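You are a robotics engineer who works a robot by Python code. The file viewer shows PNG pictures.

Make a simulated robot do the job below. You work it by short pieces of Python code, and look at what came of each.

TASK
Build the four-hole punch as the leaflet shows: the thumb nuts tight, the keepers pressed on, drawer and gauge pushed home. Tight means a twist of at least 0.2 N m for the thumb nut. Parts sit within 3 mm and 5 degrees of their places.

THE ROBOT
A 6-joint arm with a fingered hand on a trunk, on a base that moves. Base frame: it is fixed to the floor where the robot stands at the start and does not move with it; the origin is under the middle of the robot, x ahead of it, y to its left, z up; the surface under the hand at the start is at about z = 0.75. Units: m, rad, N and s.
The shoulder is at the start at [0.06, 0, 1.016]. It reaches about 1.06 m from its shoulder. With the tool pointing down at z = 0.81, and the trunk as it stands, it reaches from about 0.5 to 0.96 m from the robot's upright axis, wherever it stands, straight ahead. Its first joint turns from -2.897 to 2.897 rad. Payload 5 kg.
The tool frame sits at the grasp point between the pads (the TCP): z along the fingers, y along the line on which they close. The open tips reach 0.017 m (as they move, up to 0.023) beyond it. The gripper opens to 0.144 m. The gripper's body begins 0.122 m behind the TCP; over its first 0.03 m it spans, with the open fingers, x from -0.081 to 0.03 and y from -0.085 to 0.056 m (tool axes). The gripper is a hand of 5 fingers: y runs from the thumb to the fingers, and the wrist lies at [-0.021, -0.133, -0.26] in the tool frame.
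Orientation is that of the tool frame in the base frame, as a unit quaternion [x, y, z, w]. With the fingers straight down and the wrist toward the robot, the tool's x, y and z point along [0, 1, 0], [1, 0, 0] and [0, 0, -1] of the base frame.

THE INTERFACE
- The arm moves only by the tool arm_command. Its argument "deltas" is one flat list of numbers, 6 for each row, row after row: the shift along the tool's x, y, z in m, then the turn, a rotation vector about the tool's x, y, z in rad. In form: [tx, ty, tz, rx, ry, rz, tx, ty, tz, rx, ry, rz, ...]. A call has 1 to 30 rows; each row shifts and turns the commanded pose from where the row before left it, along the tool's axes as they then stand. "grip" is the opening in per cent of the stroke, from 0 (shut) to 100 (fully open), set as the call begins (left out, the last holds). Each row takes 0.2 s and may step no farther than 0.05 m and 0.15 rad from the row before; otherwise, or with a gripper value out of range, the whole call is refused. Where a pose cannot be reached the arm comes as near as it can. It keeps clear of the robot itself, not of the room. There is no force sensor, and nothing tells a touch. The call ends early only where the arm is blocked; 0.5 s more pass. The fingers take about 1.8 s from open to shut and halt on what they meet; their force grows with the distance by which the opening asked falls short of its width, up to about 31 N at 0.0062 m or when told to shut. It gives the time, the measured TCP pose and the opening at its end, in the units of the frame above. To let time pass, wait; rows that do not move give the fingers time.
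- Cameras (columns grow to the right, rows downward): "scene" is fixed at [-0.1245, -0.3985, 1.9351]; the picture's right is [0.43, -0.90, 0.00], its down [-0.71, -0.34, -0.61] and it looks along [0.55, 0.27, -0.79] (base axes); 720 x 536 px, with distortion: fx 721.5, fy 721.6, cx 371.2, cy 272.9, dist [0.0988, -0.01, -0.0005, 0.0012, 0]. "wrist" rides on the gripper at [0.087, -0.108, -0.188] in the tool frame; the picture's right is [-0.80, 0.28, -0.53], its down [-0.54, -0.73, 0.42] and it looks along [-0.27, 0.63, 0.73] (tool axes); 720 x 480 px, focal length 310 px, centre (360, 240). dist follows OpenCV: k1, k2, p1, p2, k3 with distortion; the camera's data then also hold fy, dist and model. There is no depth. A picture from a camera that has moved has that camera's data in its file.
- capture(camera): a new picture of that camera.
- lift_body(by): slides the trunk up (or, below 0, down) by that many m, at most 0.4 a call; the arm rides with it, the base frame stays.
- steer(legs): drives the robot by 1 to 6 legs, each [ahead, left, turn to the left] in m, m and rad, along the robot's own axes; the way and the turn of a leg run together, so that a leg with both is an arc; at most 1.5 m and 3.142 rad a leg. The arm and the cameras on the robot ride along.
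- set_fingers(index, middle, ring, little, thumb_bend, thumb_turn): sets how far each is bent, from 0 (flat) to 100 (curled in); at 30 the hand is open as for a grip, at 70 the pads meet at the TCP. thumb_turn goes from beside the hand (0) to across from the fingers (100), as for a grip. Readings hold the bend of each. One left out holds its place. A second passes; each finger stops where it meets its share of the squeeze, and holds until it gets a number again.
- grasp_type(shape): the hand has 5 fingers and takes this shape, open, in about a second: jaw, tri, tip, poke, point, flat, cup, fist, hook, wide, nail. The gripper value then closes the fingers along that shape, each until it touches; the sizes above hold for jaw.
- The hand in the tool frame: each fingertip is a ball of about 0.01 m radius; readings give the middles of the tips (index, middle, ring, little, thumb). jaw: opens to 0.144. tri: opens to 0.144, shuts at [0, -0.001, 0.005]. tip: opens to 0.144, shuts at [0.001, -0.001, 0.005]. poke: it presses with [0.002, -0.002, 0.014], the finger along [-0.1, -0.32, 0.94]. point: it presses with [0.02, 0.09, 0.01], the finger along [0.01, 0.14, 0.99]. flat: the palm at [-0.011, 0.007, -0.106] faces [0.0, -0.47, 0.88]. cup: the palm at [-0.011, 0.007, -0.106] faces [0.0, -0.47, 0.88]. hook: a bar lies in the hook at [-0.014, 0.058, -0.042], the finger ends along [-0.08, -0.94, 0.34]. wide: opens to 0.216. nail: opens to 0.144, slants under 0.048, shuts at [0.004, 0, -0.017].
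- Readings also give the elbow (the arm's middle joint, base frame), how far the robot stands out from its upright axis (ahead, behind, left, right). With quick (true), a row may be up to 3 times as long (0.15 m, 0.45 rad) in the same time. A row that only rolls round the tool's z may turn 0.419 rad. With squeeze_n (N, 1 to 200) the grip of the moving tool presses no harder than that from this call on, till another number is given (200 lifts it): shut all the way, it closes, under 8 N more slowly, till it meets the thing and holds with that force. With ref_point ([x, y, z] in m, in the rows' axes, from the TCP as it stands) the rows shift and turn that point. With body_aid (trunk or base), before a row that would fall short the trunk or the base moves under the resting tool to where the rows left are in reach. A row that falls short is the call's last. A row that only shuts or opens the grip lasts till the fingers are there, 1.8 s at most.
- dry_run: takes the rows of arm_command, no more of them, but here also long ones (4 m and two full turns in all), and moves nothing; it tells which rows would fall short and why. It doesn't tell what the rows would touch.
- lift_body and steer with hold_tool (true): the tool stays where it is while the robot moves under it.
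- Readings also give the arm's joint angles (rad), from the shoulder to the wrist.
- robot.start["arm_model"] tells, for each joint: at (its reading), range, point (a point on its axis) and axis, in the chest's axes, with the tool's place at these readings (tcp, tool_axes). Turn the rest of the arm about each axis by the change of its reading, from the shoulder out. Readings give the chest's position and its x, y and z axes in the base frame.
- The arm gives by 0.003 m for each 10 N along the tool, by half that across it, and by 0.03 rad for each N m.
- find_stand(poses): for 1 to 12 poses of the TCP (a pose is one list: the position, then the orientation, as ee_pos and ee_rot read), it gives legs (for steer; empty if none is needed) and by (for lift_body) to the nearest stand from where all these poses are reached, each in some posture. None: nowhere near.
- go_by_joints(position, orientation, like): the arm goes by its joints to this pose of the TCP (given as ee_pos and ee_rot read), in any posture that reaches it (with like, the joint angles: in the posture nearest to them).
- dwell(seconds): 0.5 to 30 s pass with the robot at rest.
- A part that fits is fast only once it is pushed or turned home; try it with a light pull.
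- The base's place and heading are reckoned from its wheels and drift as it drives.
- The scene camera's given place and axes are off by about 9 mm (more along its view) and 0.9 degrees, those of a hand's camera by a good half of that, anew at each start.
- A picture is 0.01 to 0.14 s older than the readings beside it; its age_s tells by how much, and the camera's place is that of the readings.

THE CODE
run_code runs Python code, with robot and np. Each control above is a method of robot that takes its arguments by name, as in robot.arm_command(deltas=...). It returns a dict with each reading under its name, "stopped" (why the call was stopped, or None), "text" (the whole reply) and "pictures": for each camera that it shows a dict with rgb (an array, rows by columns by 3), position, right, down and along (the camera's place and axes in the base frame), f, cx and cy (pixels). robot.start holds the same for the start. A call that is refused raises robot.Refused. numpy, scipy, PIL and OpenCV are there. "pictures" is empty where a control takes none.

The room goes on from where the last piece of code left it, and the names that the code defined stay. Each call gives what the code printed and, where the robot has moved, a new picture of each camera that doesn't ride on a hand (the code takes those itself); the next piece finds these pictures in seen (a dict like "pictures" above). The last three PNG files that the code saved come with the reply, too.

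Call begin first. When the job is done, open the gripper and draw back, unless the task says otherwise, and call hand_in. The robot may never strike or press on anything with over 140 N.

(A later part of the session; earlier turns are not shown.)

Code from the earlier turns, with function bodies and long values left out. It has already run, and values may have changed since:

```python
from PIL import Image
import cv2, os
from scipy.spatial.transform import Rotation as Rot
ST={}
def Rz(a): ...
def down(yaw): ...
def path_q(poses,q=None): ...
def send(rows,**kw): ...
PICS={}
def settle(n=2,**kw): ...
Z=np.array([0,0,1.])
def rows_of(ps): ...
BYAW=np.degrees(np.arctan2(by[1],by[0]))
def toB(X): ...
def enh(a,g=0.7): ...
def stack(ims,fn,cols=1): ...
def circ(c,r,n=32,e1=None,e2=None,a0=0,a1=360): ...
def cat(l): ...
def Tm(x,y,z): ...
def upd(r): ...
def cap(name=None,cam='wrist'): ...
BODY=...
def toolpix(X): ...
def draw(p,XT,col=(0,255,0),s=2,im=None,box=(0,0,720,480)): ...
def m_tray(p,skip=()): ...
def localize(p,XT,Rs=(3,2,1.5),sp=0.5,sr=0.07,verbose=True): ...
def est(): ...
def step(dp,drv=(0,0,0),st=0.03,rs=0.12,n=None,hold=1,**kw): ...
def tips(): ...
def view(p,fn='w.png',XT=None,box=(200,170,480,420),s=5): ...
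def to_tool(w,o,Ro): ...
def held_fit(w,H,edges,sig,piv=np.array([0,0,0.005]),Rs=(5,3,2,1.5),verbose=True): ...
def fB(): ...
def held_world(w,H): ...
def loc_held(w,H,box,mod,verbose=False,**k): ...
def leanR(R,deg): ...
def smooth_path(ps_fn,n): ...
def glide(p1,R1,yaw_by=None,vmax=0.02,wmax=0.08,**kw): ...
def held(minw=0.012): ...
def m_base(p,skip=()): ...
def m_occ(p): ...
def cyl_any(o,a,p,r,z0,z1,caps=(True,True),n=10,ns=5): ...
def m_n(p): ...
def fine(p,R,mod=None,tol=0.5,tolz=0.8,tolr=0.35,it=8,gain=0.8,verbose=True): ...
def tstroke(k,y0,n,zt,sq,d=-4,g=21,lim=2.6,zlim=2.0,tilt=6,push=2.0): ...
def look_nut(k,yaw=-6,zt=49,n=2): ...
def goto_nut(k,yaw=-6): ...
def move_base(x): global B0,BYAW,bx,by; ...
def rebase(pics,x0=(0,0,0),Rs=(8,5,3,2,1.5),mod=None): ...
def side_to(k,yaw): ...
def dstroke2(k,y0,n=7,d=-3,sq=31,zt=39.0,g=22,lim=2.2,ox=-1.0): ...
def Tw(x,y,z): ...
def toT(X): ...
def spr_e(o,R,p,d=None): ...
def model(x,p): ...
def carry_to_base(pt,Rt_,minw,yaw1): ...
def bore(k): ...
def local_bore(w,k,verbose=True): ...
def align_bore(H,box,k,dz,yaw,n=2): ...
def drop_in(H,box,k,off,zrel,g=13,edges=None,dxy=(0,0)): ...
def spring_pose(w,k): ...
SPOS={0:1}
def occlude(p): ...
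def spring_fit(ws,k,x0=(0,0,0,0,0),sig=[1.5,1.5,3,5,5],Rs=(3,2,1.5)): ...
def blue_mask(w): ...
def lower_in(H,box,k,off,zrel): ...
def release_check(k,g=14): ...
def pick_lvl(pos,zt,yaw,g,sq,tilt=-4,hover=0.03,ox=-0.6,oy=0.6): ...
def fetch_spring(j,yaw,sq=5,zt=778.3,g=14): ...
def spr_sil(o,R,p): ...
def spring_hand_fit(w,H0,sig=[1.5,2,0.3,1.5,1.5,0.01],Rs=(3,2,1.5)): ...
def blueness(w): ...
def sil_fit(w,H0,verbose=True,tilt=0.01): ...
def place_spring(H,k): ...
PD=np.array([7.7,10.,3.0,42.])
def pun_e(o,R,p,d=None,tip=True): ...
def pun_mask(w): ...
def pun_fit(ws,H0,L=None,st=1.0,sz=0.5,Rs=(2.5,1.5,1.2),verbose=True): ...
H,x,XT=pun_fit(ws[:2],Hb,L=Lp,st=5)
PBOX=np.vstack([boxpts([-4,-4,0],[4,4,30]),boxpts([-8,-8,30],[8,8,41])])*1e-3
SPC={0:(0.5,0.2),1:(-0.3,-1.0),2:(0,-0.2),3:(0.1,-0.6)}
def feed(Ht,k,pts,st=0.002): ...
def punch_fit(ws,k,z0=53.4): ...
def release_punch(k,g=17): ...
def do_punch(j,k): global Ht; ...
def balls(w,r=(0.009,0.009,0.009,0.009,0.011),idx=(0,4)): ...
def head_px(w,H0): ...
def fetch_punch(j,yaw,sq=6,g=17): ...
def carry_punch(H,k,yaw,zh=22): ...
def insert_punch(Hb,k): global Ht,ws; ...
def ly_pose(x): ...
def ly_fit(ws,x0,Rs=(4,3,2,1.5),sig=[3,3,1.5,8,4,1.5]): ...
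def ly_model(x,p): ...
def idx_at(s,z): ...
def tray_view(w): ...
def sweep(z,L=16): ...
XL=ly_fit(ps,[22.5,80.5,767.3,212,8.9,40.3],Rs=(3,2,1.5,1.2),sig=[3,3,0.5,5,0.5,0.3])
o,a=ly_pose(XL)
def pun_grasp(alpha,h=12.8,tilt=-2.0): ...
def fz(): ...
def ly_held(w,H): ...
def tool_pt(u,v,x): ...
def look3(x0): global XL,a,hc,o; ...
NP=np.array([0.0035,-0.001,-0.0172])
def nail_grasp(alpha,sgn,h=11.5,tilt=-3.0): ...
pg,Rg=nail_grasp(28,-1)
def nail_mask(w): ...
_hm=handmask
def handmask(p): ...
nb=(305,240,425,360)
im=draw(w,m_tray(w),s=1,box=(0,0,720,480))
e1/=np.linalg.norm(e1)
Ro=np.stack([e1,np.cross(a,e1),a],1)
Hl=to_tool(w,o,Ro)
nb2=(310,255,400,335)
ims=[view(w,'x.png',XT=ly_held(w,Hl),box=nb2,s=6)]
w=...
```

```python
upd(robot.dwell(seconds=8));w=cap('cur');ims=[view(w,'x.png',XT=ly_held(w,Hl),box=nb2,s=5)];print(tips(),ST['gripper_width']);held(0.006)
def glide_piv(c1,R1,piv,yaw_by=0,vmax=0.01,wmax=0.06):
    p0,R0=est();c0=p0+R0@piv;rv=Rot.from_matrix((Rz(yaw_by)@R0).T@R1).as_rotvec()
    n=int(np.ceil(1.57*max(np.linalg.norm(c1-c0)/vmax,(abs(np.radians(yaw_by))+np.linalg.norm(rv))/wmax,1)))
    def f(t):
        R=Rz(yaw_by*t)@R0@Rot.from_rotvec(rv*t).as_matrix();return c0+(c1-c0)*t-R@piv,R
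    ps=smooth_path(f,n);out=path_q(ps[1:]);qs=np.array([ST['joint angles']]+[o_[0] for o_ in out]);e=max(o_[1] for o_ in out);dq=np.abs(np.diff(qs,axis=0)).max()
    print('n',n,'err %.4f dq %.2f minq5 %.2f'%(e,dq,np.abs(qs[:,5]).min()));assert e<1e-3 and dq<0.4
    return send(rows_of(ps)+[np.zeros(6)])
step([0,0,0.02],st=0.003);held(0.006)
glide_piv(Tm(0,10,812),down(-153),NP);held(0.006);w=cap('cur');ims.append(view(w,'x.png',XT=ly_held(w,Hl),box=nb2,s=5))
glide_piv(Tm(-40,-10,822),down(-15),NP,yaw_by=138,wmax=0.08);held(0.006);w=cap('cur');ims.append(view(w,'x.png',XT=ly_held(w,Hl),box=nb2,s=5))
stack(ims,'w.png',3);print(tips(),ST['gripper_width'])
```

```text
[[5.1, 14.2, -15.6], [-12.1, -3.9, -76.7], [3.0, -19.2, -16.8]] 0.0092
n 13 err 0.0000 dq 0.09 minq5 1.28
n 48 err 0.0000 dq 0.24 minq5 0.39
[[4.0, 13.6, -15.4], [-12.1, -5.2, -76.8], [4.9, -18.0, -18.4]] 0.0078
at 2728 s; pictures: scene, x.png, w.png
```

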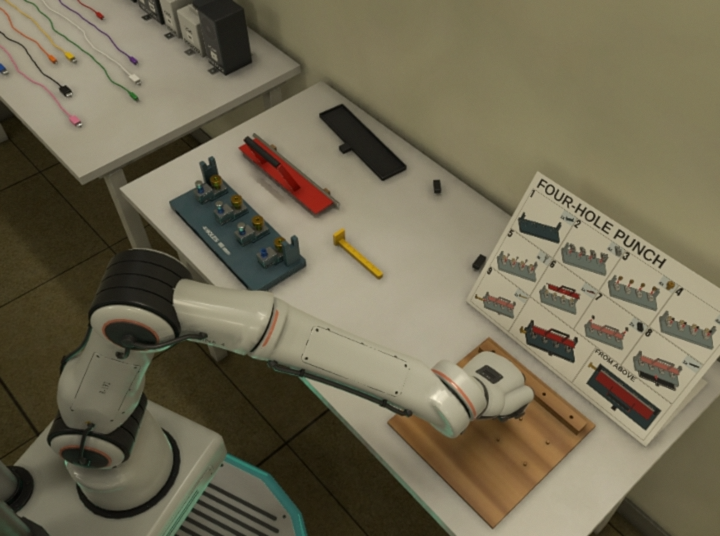

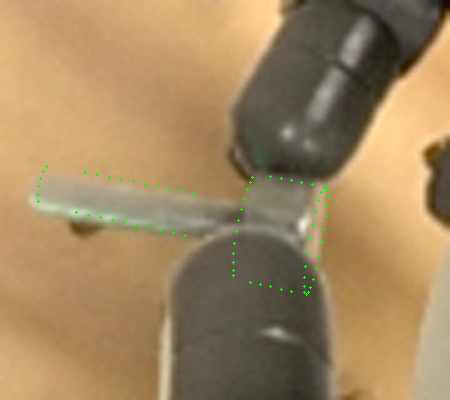

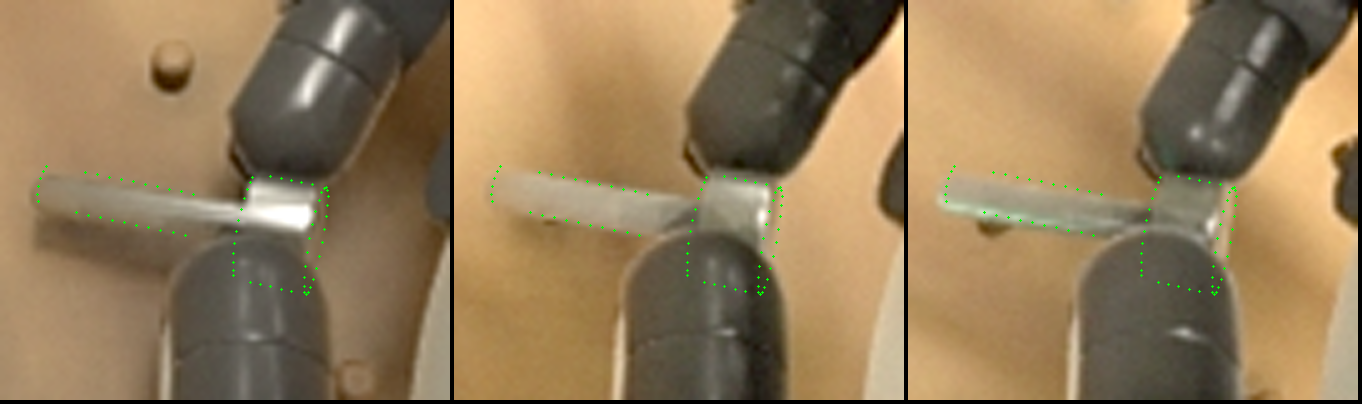

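```python
def upright_R(H,yaw):
    R=leanR(down(yaw),-53);ax=R@H[1][:,2];return Rot.from_rotvec(np.cross(ax,Z)).as_matrix()@R
def nail_fit(w,H0,sig=[1.2,1.2,1.2,2,2,2]):
    m=np.zeros((480,720),np.uint8);m[280:312,305:385]=1;ft=np.array(w['st']['fingertips'])
    I=lambda x:tuple(np.round(x).astype(int).tolist());cv2.circle(m,I(toolpix(ft[4])[0]),19,0,-1);cv2.circle(m,I(toolpix(ft[0])[0]),14,0,-1)
    m0=w['mask'];w['mask']=m
    def E(o_,R_,p):
        a_=R_[:,2];return cat(cyl_any(o_,a_,p,PD[0],-10,0,caps=(True,True),n=12,ns=5)+cyl_any(o_,a_,p,PD[2],-40.3,-12,caps=(True,False),n=8,ns=14))
    r=held_fit(w,H0,E,sig,piv=NP,Rs=(3,2,1.5));w['mask']=m0;H=r[0];print('top',np.round(H[0]*1e3,1),'axis',np.round(H[1][:,2],3),'tip',np.round((H[0]-H[1][:,2]*0.0403)*1e3,1));return r
glide_piv(Tm(-300,10,840),upright_R(Hl,-12),NP,vmax=0.018,wmax=0.07);held(0.005);w=cap('cur');print(tips(),ST['gripper_width'])
H,XT=nail_fit(w,Hl);stack([view(w,'x.png',box=nb2,s=8),view(w,'x.png',XT=XT,box=nb2,s=8)],'w.png',2);view(w,'a.png',box=(0,0,720,480),s=1);
```

```text
n 23 err 0.0000 dq 0.78 minq5 0.13
Traceback (most recent call last):
  File "code198", line 10, in <module>
    glide_piv(Tm(-300,10,840),upright_R(Hl,-12),NP,vmax=0.018,wmax=0.07);held(0.005);w=cap('cur');print(tips(),ST['gripper_width'])
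    ~~~~~~~~~^^^^^^^^^^^^^^^^^^^^^^^^^^^^^^^^^^^^^^^^^^^^^^^^^^^^^^^^^^^
  File "code197", line 8, in glide_piv
    print('n',n,'err %.4f dq %.2f minq5 %.2f'%(e,dq,np.abs(qs[:,5]).min()));assert e<1e-3 and dq<0.4
                                                                                   ^^^^^^^^^^^^^^^^^
AssertionError
at 2728 s; pictures: none, as the robot has not moved
```

```python
def plan_piv(wps,piv,vmax=0.015,wmax=0.07):
    p0,R0=est();ps=[(p0,R0)]
    for c1,R1 in wps:
        p0,R0=ps[-1];c0=p0+R0@piv;rv=Rot.from_matrix(R0.T@R1).as_rotvec()
        n=int(np.ceil(1.57*max(np.linalg.norm(c1-c0)/vmax,np.linalg.norm(rv)/wmax,1)))
        def f(t):
            R=R0@Rot.from_rotvec(rv*t).as_matrix();return c0+(c1-c0)*t-R@piv,R
        ps+=smooth_path(f,n)[1:]
    out=path_q(ps[1:]);qs=np.array([ST['joint angles']]+[o_[0] for o_ in out]);e=max(o_[1] for o_ in out);dq=np.abs(np.diff(qs,axis=0)).max()
    return ps,'n %d err %.4f dq %.2f minq5 %.2f'%(len(ps),e,dq,np.abs(qs[:,5]).min()),qs
for y1,y2 in((-45,-23),(-60,-23),(-75,-23),(-60,-12)):
    ps,info,qs=plan_piv([(Tm(-200,0,835),down(y1)),(Tm(-320,0,850),upright_R(Hl,y1)),(fB()(150,-20,115),upright_R(Hl,y2)),(fB()(120,0,55),upright_R(Hl,y2))],NP);print(y1,y2,info,np.round(qs[-1],2))
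```

```text
-45 -23 n 72 err 0.0000 dq 0.18 minq5 0.39 [-0.51  0.33  0.    1.99 -1.6   1.62  0.7 ]
-60 -23 n 73 err 0.0000 dq 0.28 minq5 0.38 [-0.51  0.33  0.    1.99 -1.6   1.62  0.7 ]
-75 -23 n 79 err 0.0000 dq 0.29 minq5 0.38 [-0.51  0.33  0.    1.99 -1.6   1.62  0.7 ]
-60 -12 n 73 err 0.0000 dq 0.28 minq5 0.38 [-0.53  0.23  0.    2.13 -1.66  1.45  0.76]
at 2728 s; pictures: none, as the robot has not moved
```

```python
ps,info,qs=plan_piv([(Tm(-180,0,835),down(-45)),(Tm(-250,0,865),upright_R(Hl,-40))],NP);print(info)
send(rows_of(ps)+[np.zeros(6)]);held(0.005);w=cap('cur');print(tips(),ST['gripper_width'])
H,XT=nail_fit(w,Hl);stack([view(w,'x.png',box=nb2,s=8),view(w,'x.png',XT=XT,box=nb2,s=8)],'w.png',2);view(w,'a.png',box=(0,0,720,480),s=1);
```

```text
n 37 err 0.0000 dq 0.18 minq5 0.39
[[3.6, 12.9, -16.7], [-11.7, -4.3, -77.3], [4.9, -16.9, -17.9]] 0.0074
[ 0.08 -0.74  0.86  0.73 -0.81 -0.8 ] sd [0.42 0.57 0.9  1.64 0.89 1.39] n 41 med 0.21
top [ -3.3  -2.4 -16. ] axis [-0.792  0.049 -0.608] tip [28.6 -4.4  8.5]
at 2736 s; pictures: scene, x.png, w.png, a.png
```

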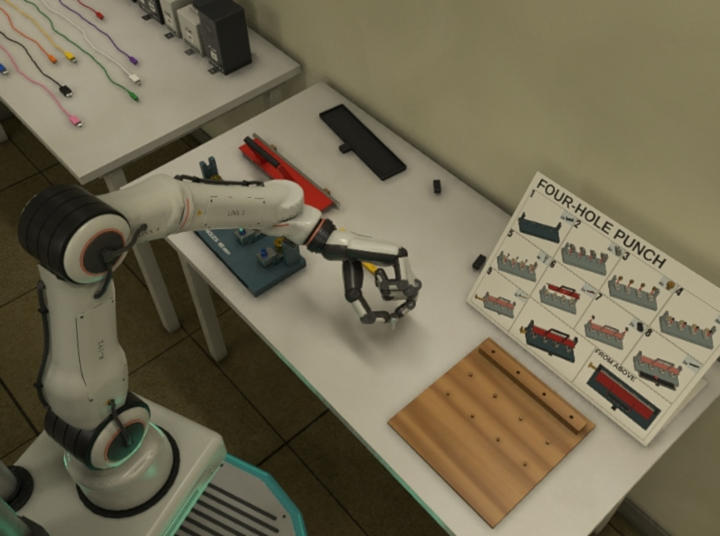

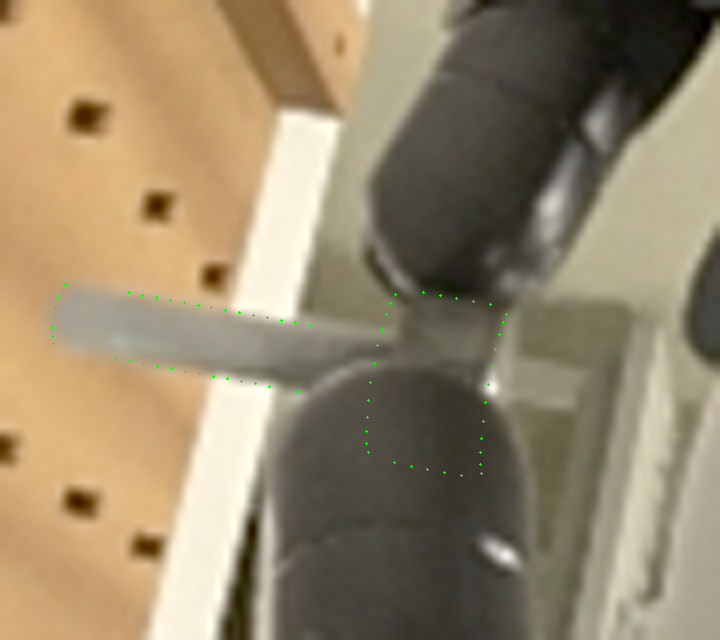

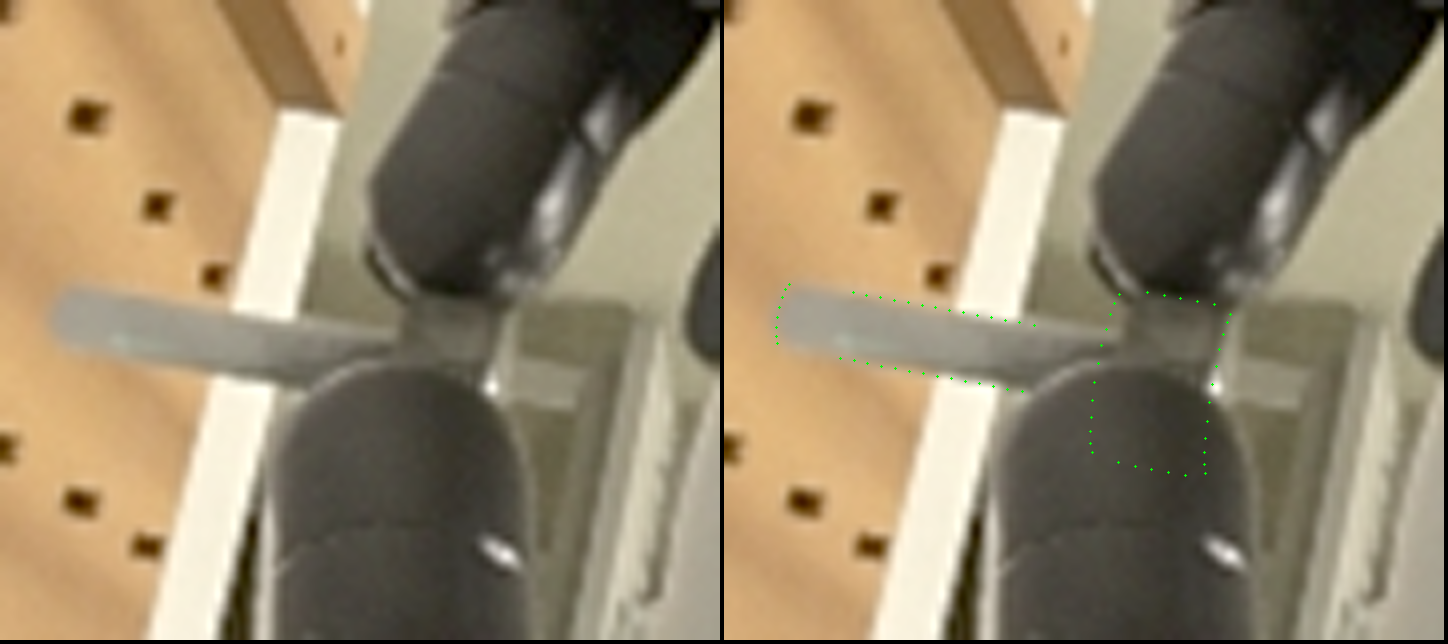

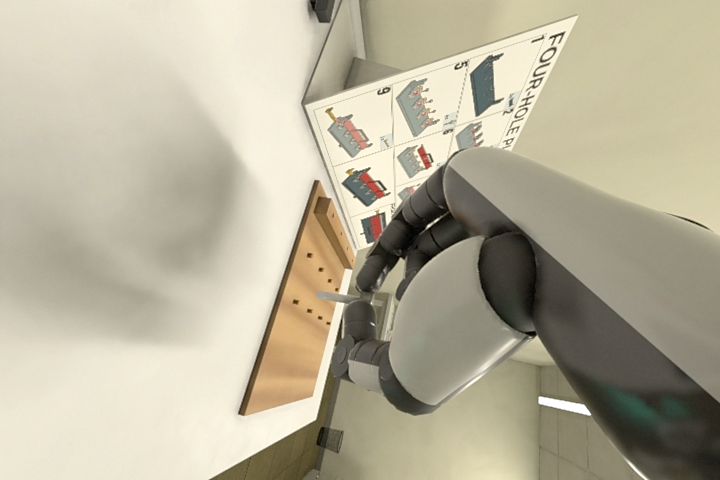

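```python
Ht=(H[0]-H[1][:,2]*0.0403,H[1]);Ri=upright_R(H,-18)
ps,info,qs=plan_piv([(Tm(-330,0,850),upright_R(H,-35)),(fB()(125,-8,85),Ri),(fB()(120,-0.4,51),Ri)],Ht[0]);print(info)
send(rows_of(ps)+[np.zeros(6)]);held(0.005);w=cap('cur');sc=cap('sc','scene');print(tips(),ST['gripper_width'])
loc_held(w,Ht,PBOX,m_occ,verbose=True);H,XT=nail_fit(w,H);Ht=(H[0]-H[1][:,2]*0.0403,H[1]);print('tip B',toB(held_world(w,Ht)[0]))
def spr_top(k): return cat([circ(fB()(-120+80*k+SPC[k][0],SPC[k][1],43.3),r,20) for r in(0.0044,0.00615)])
view(w,'w.png',XT=cat([XT,spr_top(3)]),box=(260,255,390,345),s=9);view(w,'a.png',XT=m_base(w),box=(60,40,460,480),s=2)
Image.fromarray(cv2.resize(enh(sc['rgb'][215:275,240:310]),None,fx=14,fy=14,interpolation=cv2.INTER_CUBIC)).save('b.png')
```

```text
n 41 err 0.0000 dq 0.03 minq5 1.29
[[3.6, 12.9, -16.7], [-11.0, -4.3, -75.8], [2.7, -16.8, -18.4]] 0.0076
[ 1.06 -0.95 -1.36  0.08 -0.07 -0.05] sd [0.18 0.15 0.12 0.05 0.05 0.06] n 64 med 0.16
[ 0.31  0.18 -0.06  0.3  -1.2  -0.53] sd [0.41 0.56 0.92 1.61 0.87 1.37] n 44 med 0.13
top [ -3.   -2.2 -16.2] axis [-0.779  0.06  -0.624] tip [28.4 -4.6  9. ]
tip B [121.0272  -1.6691  48.5666]
at 2746 s; pictures: scene, w.png, a.png, b.png
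```

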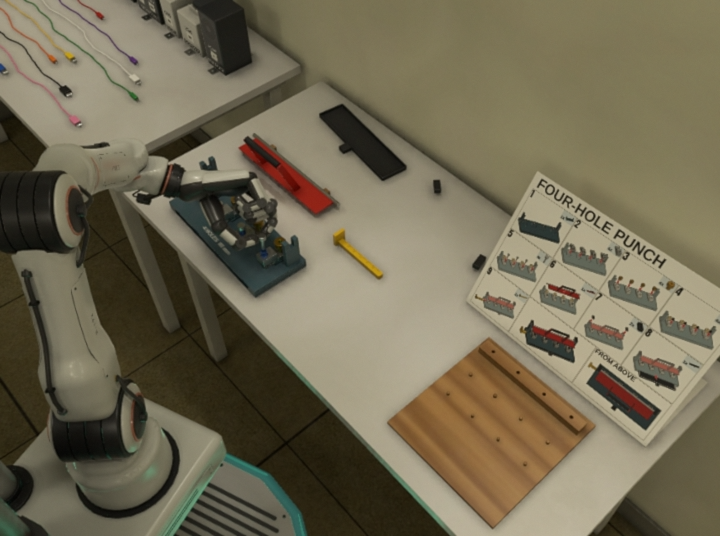

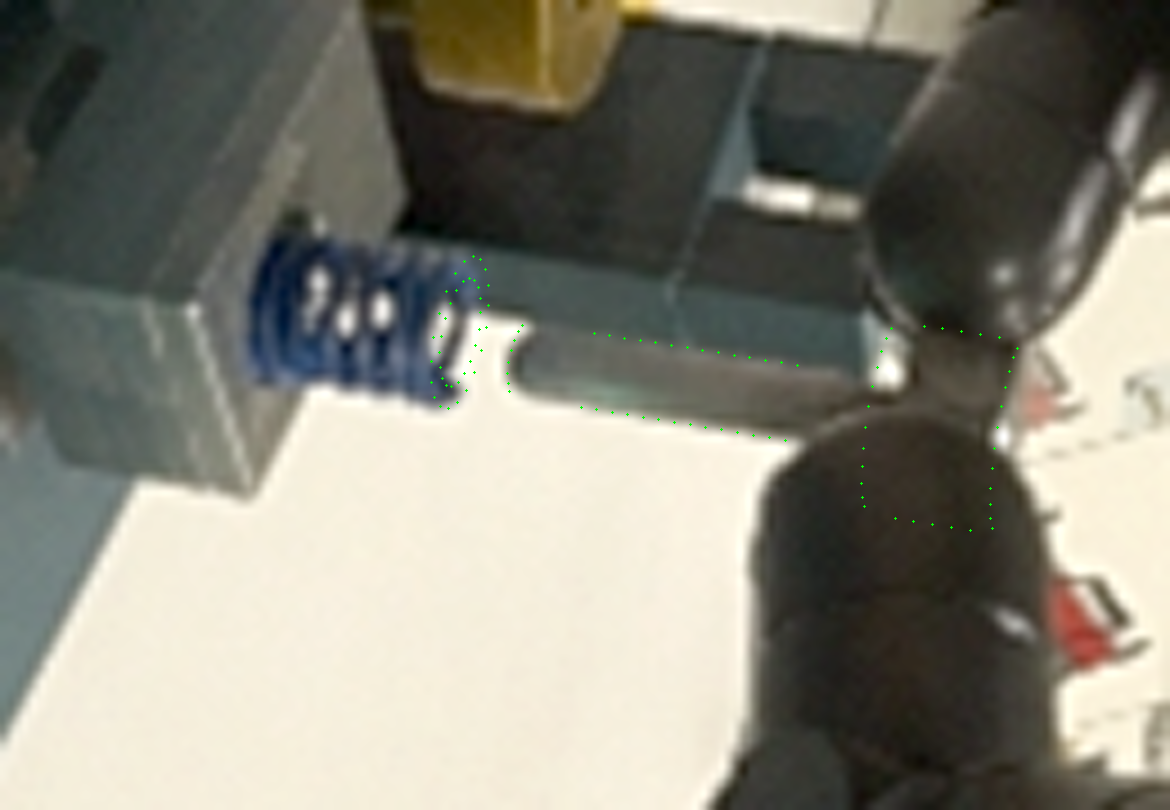

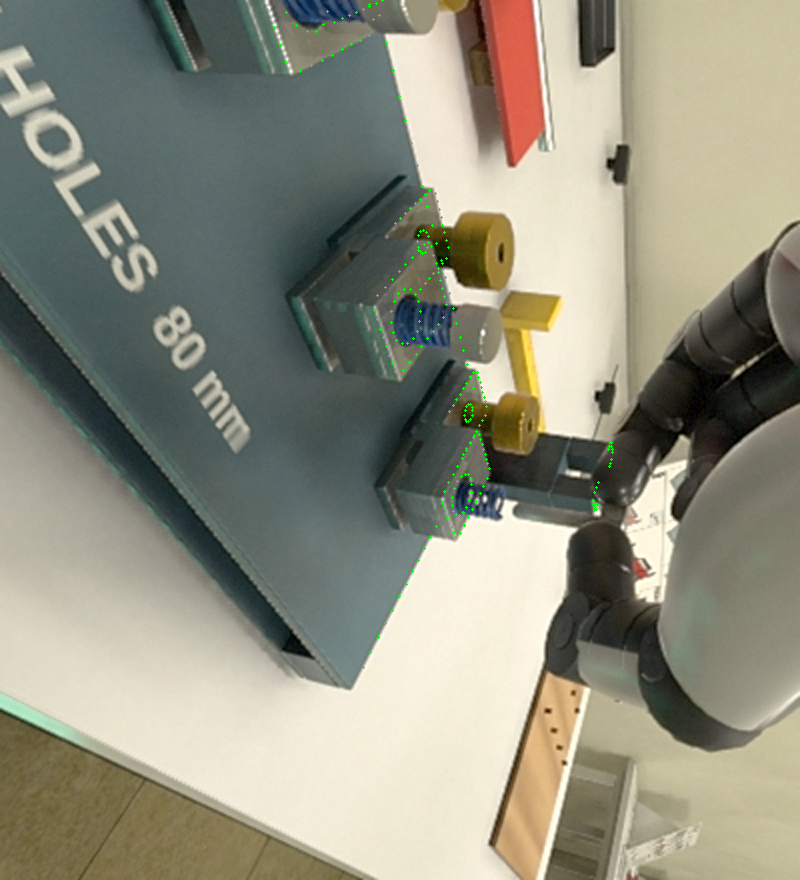

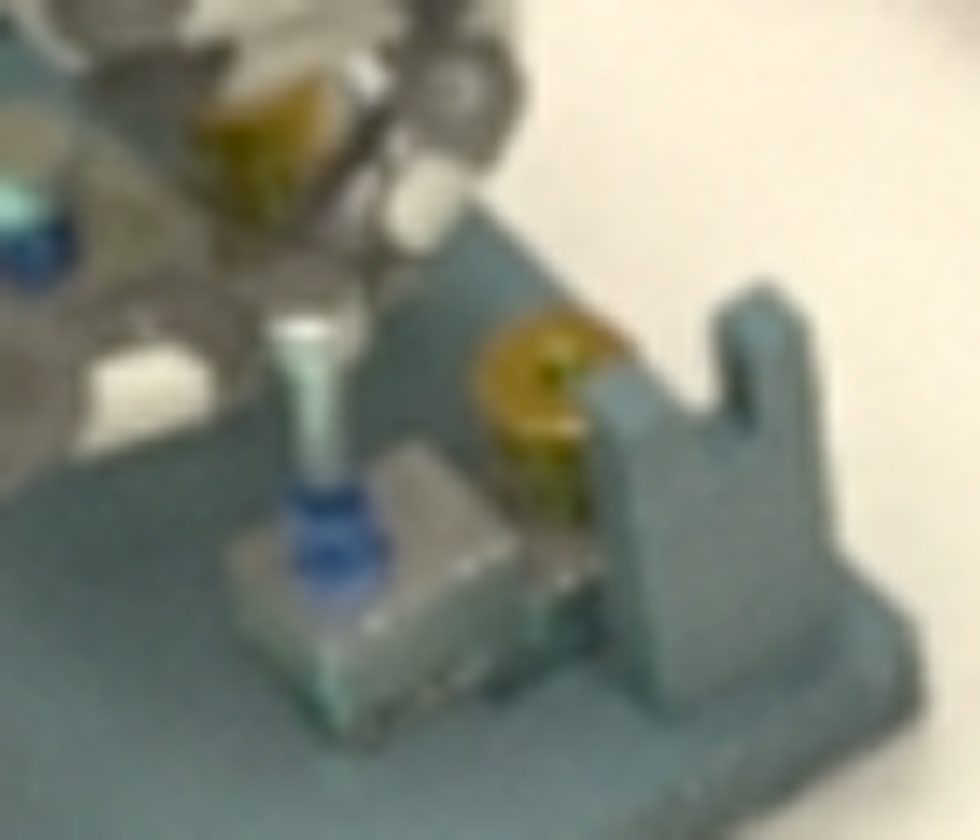

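```python
def feed2(k,pts):
    global H,Ht
    ims=[];xk=-120+80*k
    for (dx,dy,zt) in pts:
        w=PICS['cur'];o_,R_=held_world(w,Ht);d=fB()(xk+dx,dy,zt)-o_;d[:2]*=0.7;d[2]=max(d[2],-0.0052)
        dr=0.5*np.cross(R_[:,2],Z);step(d+np.cross(dr,w['Pt']-o_),dr,st=0.002);w=cap('cur');loc_held(w,Ht,PBOX,m_occ);o_,R_=held_world(w,Ht);t=toB(o_)-[xk,0,0]
        print('  want %.1f tip'%zt,np.round(t,1),tips()[0],tips()[2],ST['gripper_width'])
        ims.append(view(w,'x.png',XT=ly_held(w,H),box=(285,270,385,325),s=6))
        if t[2]>zt+2: print('stall');break
    return ims
ims=feed2(3,[(0.3,-0.3,47),(0.3,-0.3,45.5),(0.3,-0.3,44.5)]);stack(ims,'w.png',3)
sc=cap('sc','scene');Image.fromarray(cv2.resize(enh(sc['rgb'][225:270,245:290]),None,fx=16,fy=16,interpolation=cv2.INTER_CUBIC)).save('b.png')
```

```text
want 47.0 tip [ 1.  -0.5 47. ] [3.6, 12.9, -16.7] [2.7, -16.8, -18.4] 0.0076
  want 45.5 tip [ 0.3 -1.2 45.1] [3.6, 12.9, -16.7] [2.7, -16.8, -18.4] 0.0076
  want 44.5 tip [-0.2 -0.  44.5] [3.6, 12.9, -16.7] [2.7, -16.8, -18.4] 0.0076
at 2747 s; pictures: scene, x.png, w.png, b.png
```

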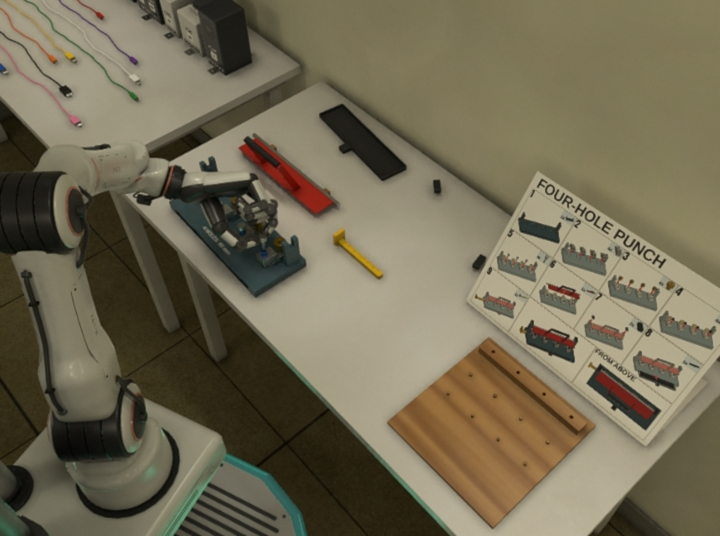

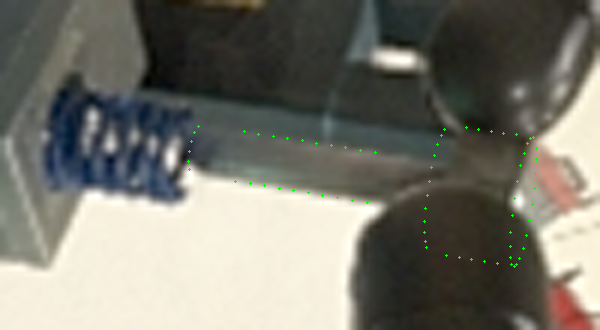

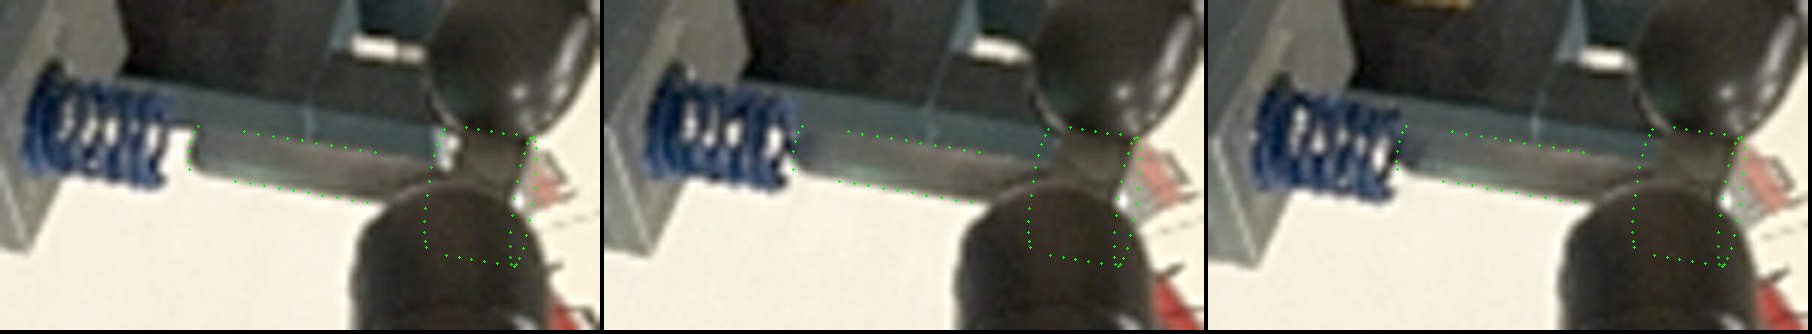

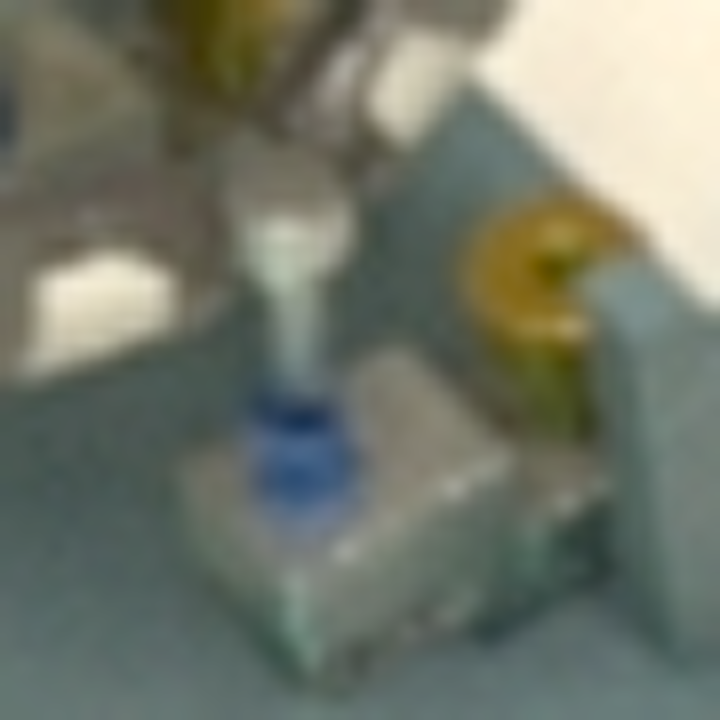

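```python
ims=feed2(3,[(0,-0.2,42.5),(0,-0.2,40),(0,-0.2,36),(0,-0.1,31.5),(0,0,27.5),(0,0,25),(0,0,23),(0,0,21),(0,0,19)]);stack(ims,'w.png',3)
```

```text
want 42.5 tip [-0.2 -0.3 42.2] [3.6, 12.9, -16.7] [2.7, -16.8, -18.4] 0.0076
  want 40.0 tip [-0.1 -0.9 40.3] [3.6, 12.9, -16.7] [2.7, -16.8, -18.4] 0.0076
  want 36.0 tip [-0.3 -1.8 36. ] [3.6, 12.9, -16.7] [2.7, -16.8, -18.4] 0.0076
  want 31.5 tip [ 0.4  0.1 30.5] [3.6, 12.9, -16.7] [2.7, -16.8, -18.4] 0.0076
  want 27.5 tip [-0.4 -0.7 28.9] [3.6, 12.9, -16.7] [2.7, -16.8, -18.4] 0.0076
  want 25.0 tip [-0.3  0.8 24.7] [3.6, 12.9, -16.7] [2.7, -16.8, -18.4] 0.0076
  want 23.0 tip [ 0.2 -0.8 22.9] [3.6, 12.9, -16.7] [2.7, -16.8, -18.4] 0.0076
  want 21.0 tip [ 0.5 -0.4 20.7] [3.6, 12.9, -16.7] [2.7, -16.8, -18.4] 0.0076
  want 19.0 tip [-0.7  0.2 19.1] [3.6, 12.9, -16.7] [2.7, -16.8, -18.4] 0.0076
at 2754 s; pictures: scene, x.png, w.png
```

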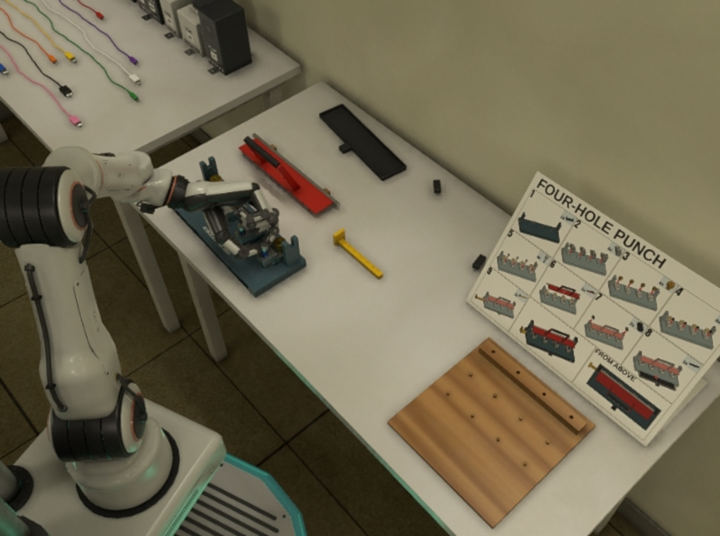

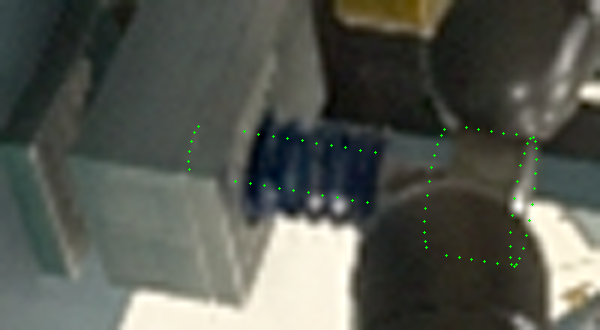

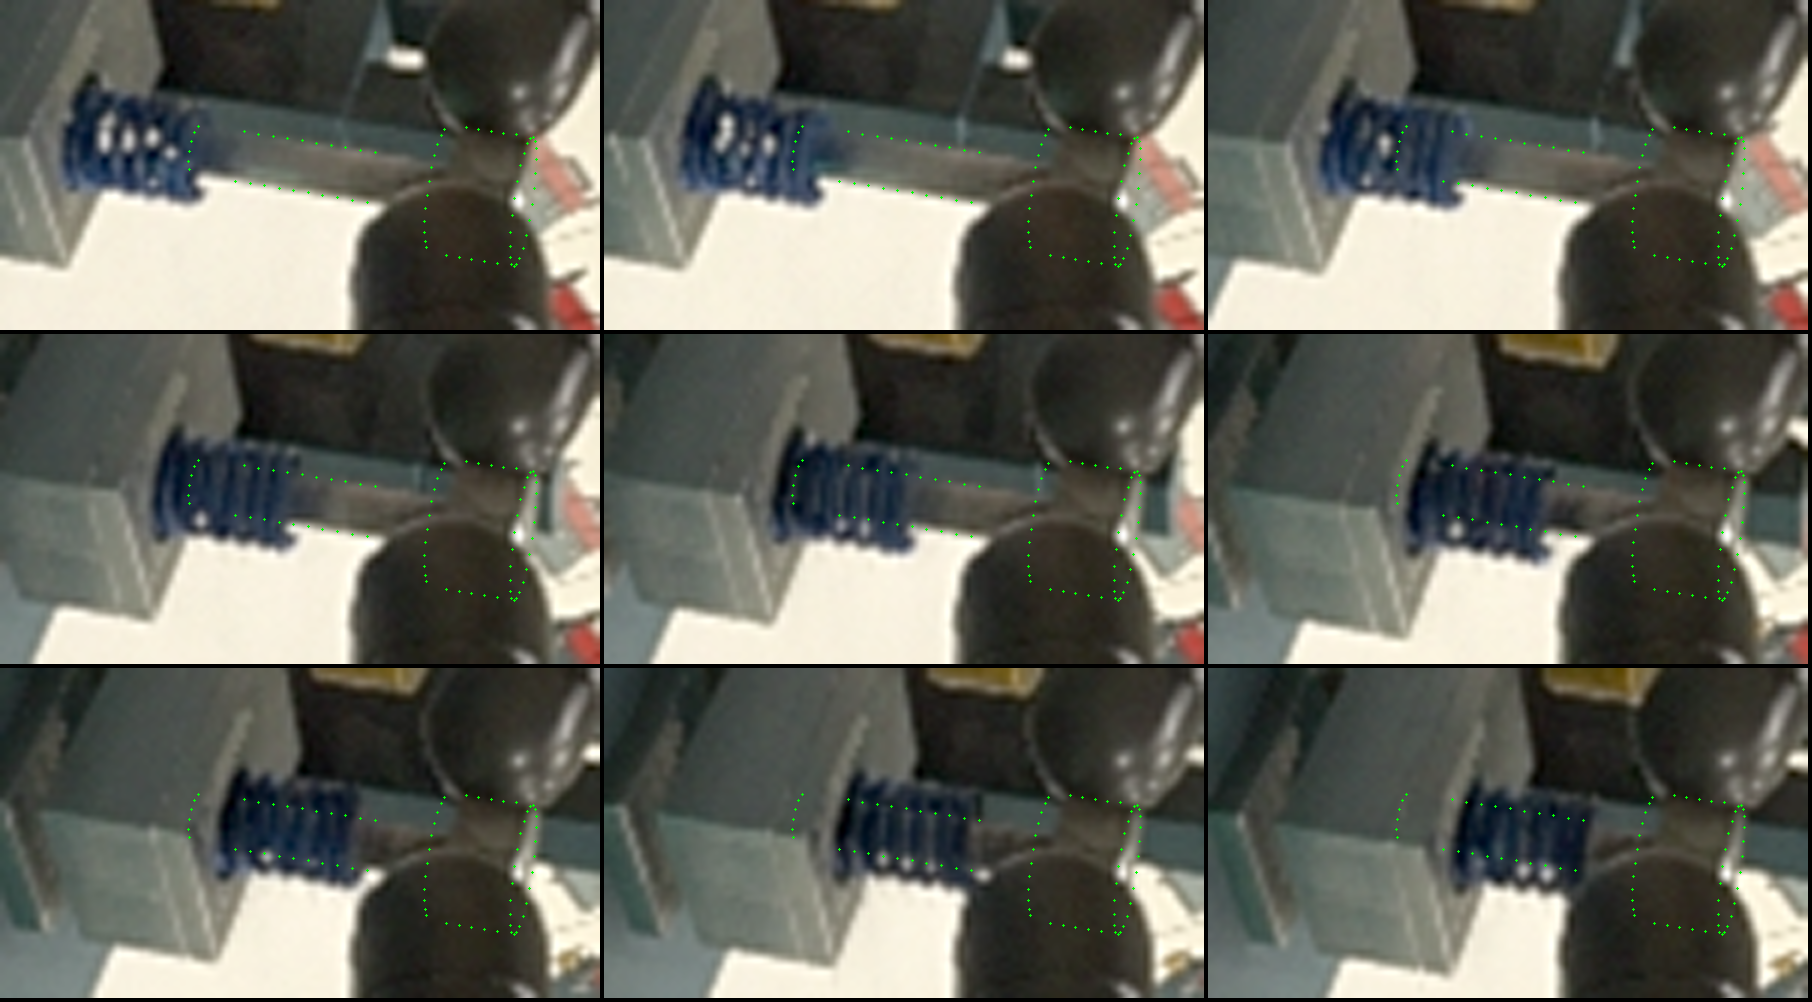

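```python
ims=feed2(3,[(0,0,16.5)]);settle(1,grip=20);settle(2);w=cap();ims.append(view(w,'x.png',box=(285,270,385,325),s=6))
step([0,0,0.035],st=0.005);SPOS[3]=2;w=cap('side4');localize(w,m_occ(w))
stack(ims,'w.png',2);im=view(w,'x.png',box=(60,0,400,400),s=3);Image.fromarray(np.rot90(im).copy()).save('a.png')
```

```text
want 16.5 tip [-0.4 -0.3 16.4] [3.6, 12.9, -16.7] [2.7, -16.8, -18.4] 0.0076
[ 0.95 -1.07 -1.21  0.   -0.13  0.02] sd [0.16 0.14 0.11 0.05 0.05 0.06] n 76 med 0.28
at 2759 s; pictures: scene, w.png, x.png, a.png
```

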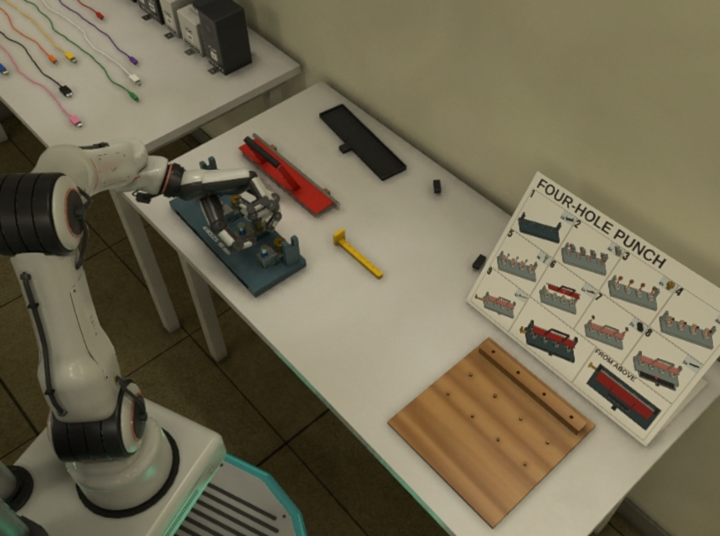

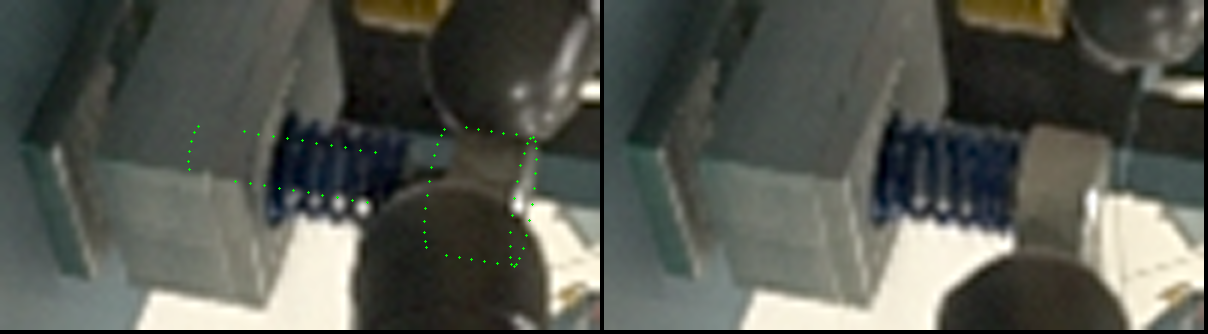

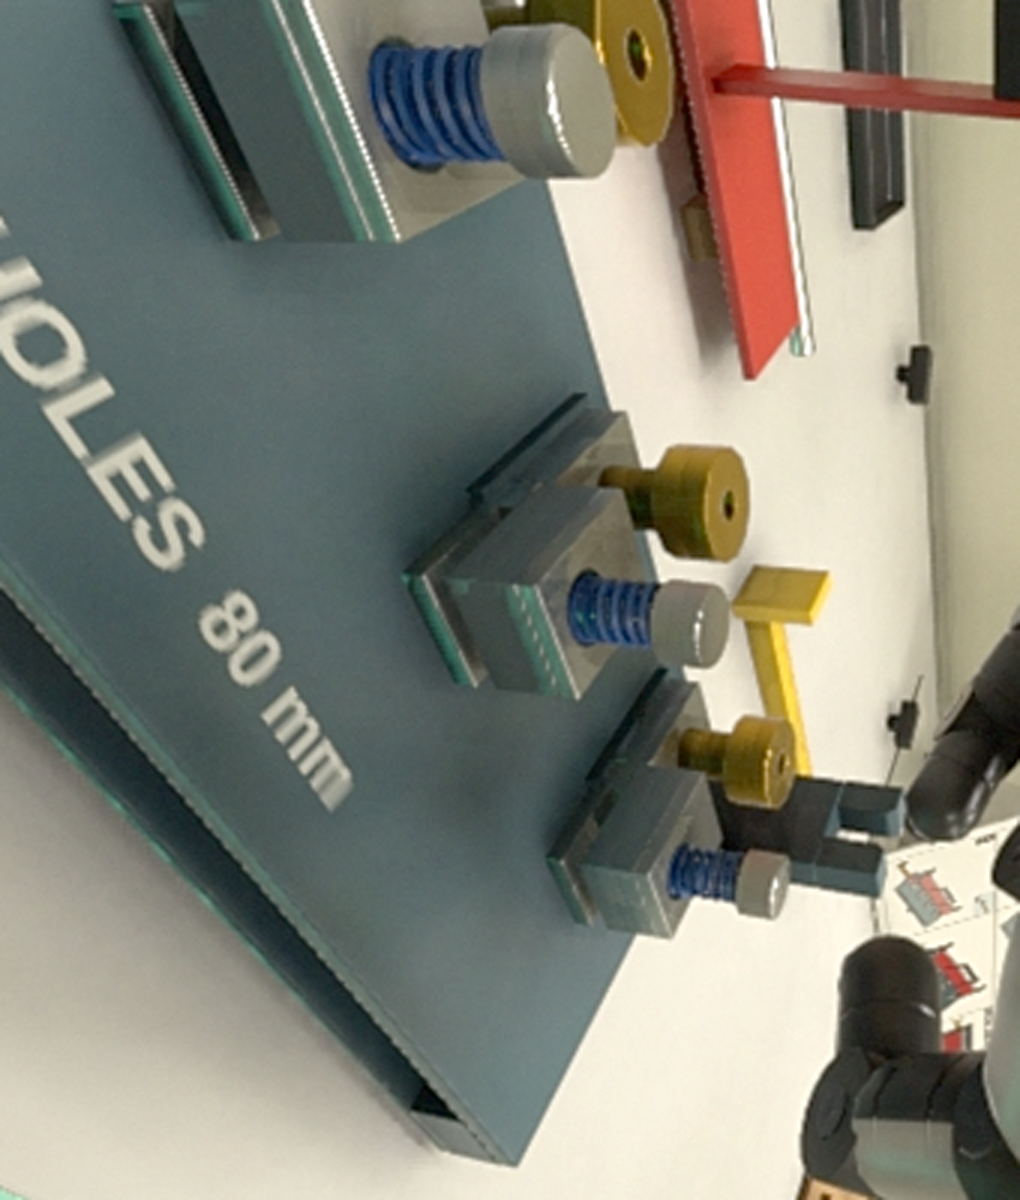

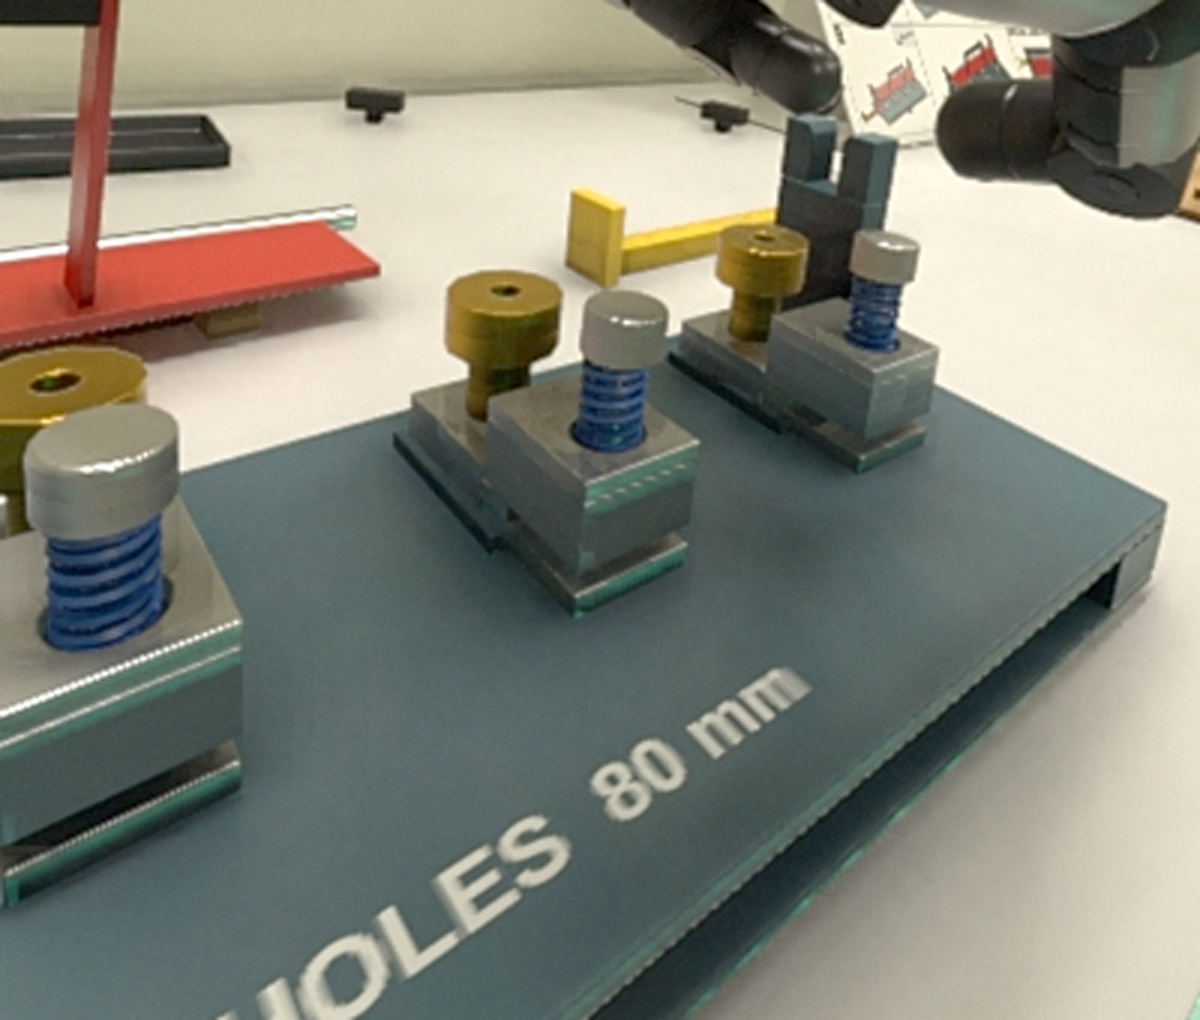

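```python
step([0,0,0.04],st=0.01)
ps,info,qs=plan_piv([(fB()(120,20,170),down(-30))],NP,wmax=0.1);print(info);send(rows_of(ps)+[np.zeros(6)])
upd(robot.grasp_type(shape='tip'));settle(1,grip=10)
LV=[]
for nm,pos,yw in(('lv1',(130,150,130),BYAW),('lv2',(0,130,140),BYAW),('lv3',(-60,170,140),BYAW-45),('lv4',(80,230,130),BYAW+50)):
    glide(fB()(*pos),down(yw),vmax=0.03,wmax=0.12);w=cap(nm);localize(w,m_occ(w));LV.append(w)
stack([view(w,'x.png',box=(60,60,560,440),s=2) for w in LV],'w.png',2)
```

```text
n 16 err 0.0000 dq 0.09 minq5 0.94
[ 1.41 -0.41 -0.45 -0.05 -0.08 -0.05] sd [0.13 0.15 0.32 0.07 0.06 0.04] n 68 med 0.13
[ 1.59 -0.96  1.45  0.07 -0.07  0.06] sd [0.13 0.14 0.25 0.06 0.06 0.03] n 126 med 0.35
[ 1.58 -0.27 -0.2  -0.05 -0.1  -0.06] sd [0.25 0.29 0.35 0.06 0.05 0.04] n 82 med 0.11
[ 0.95 -0.93 -0.06 -0.07 -0.12 -0.01] sd [0.18 0.2  0.3  0.06 0.06 0.03] n 61 med 0.19
at 2780 s; pictures: scene, x.png
```

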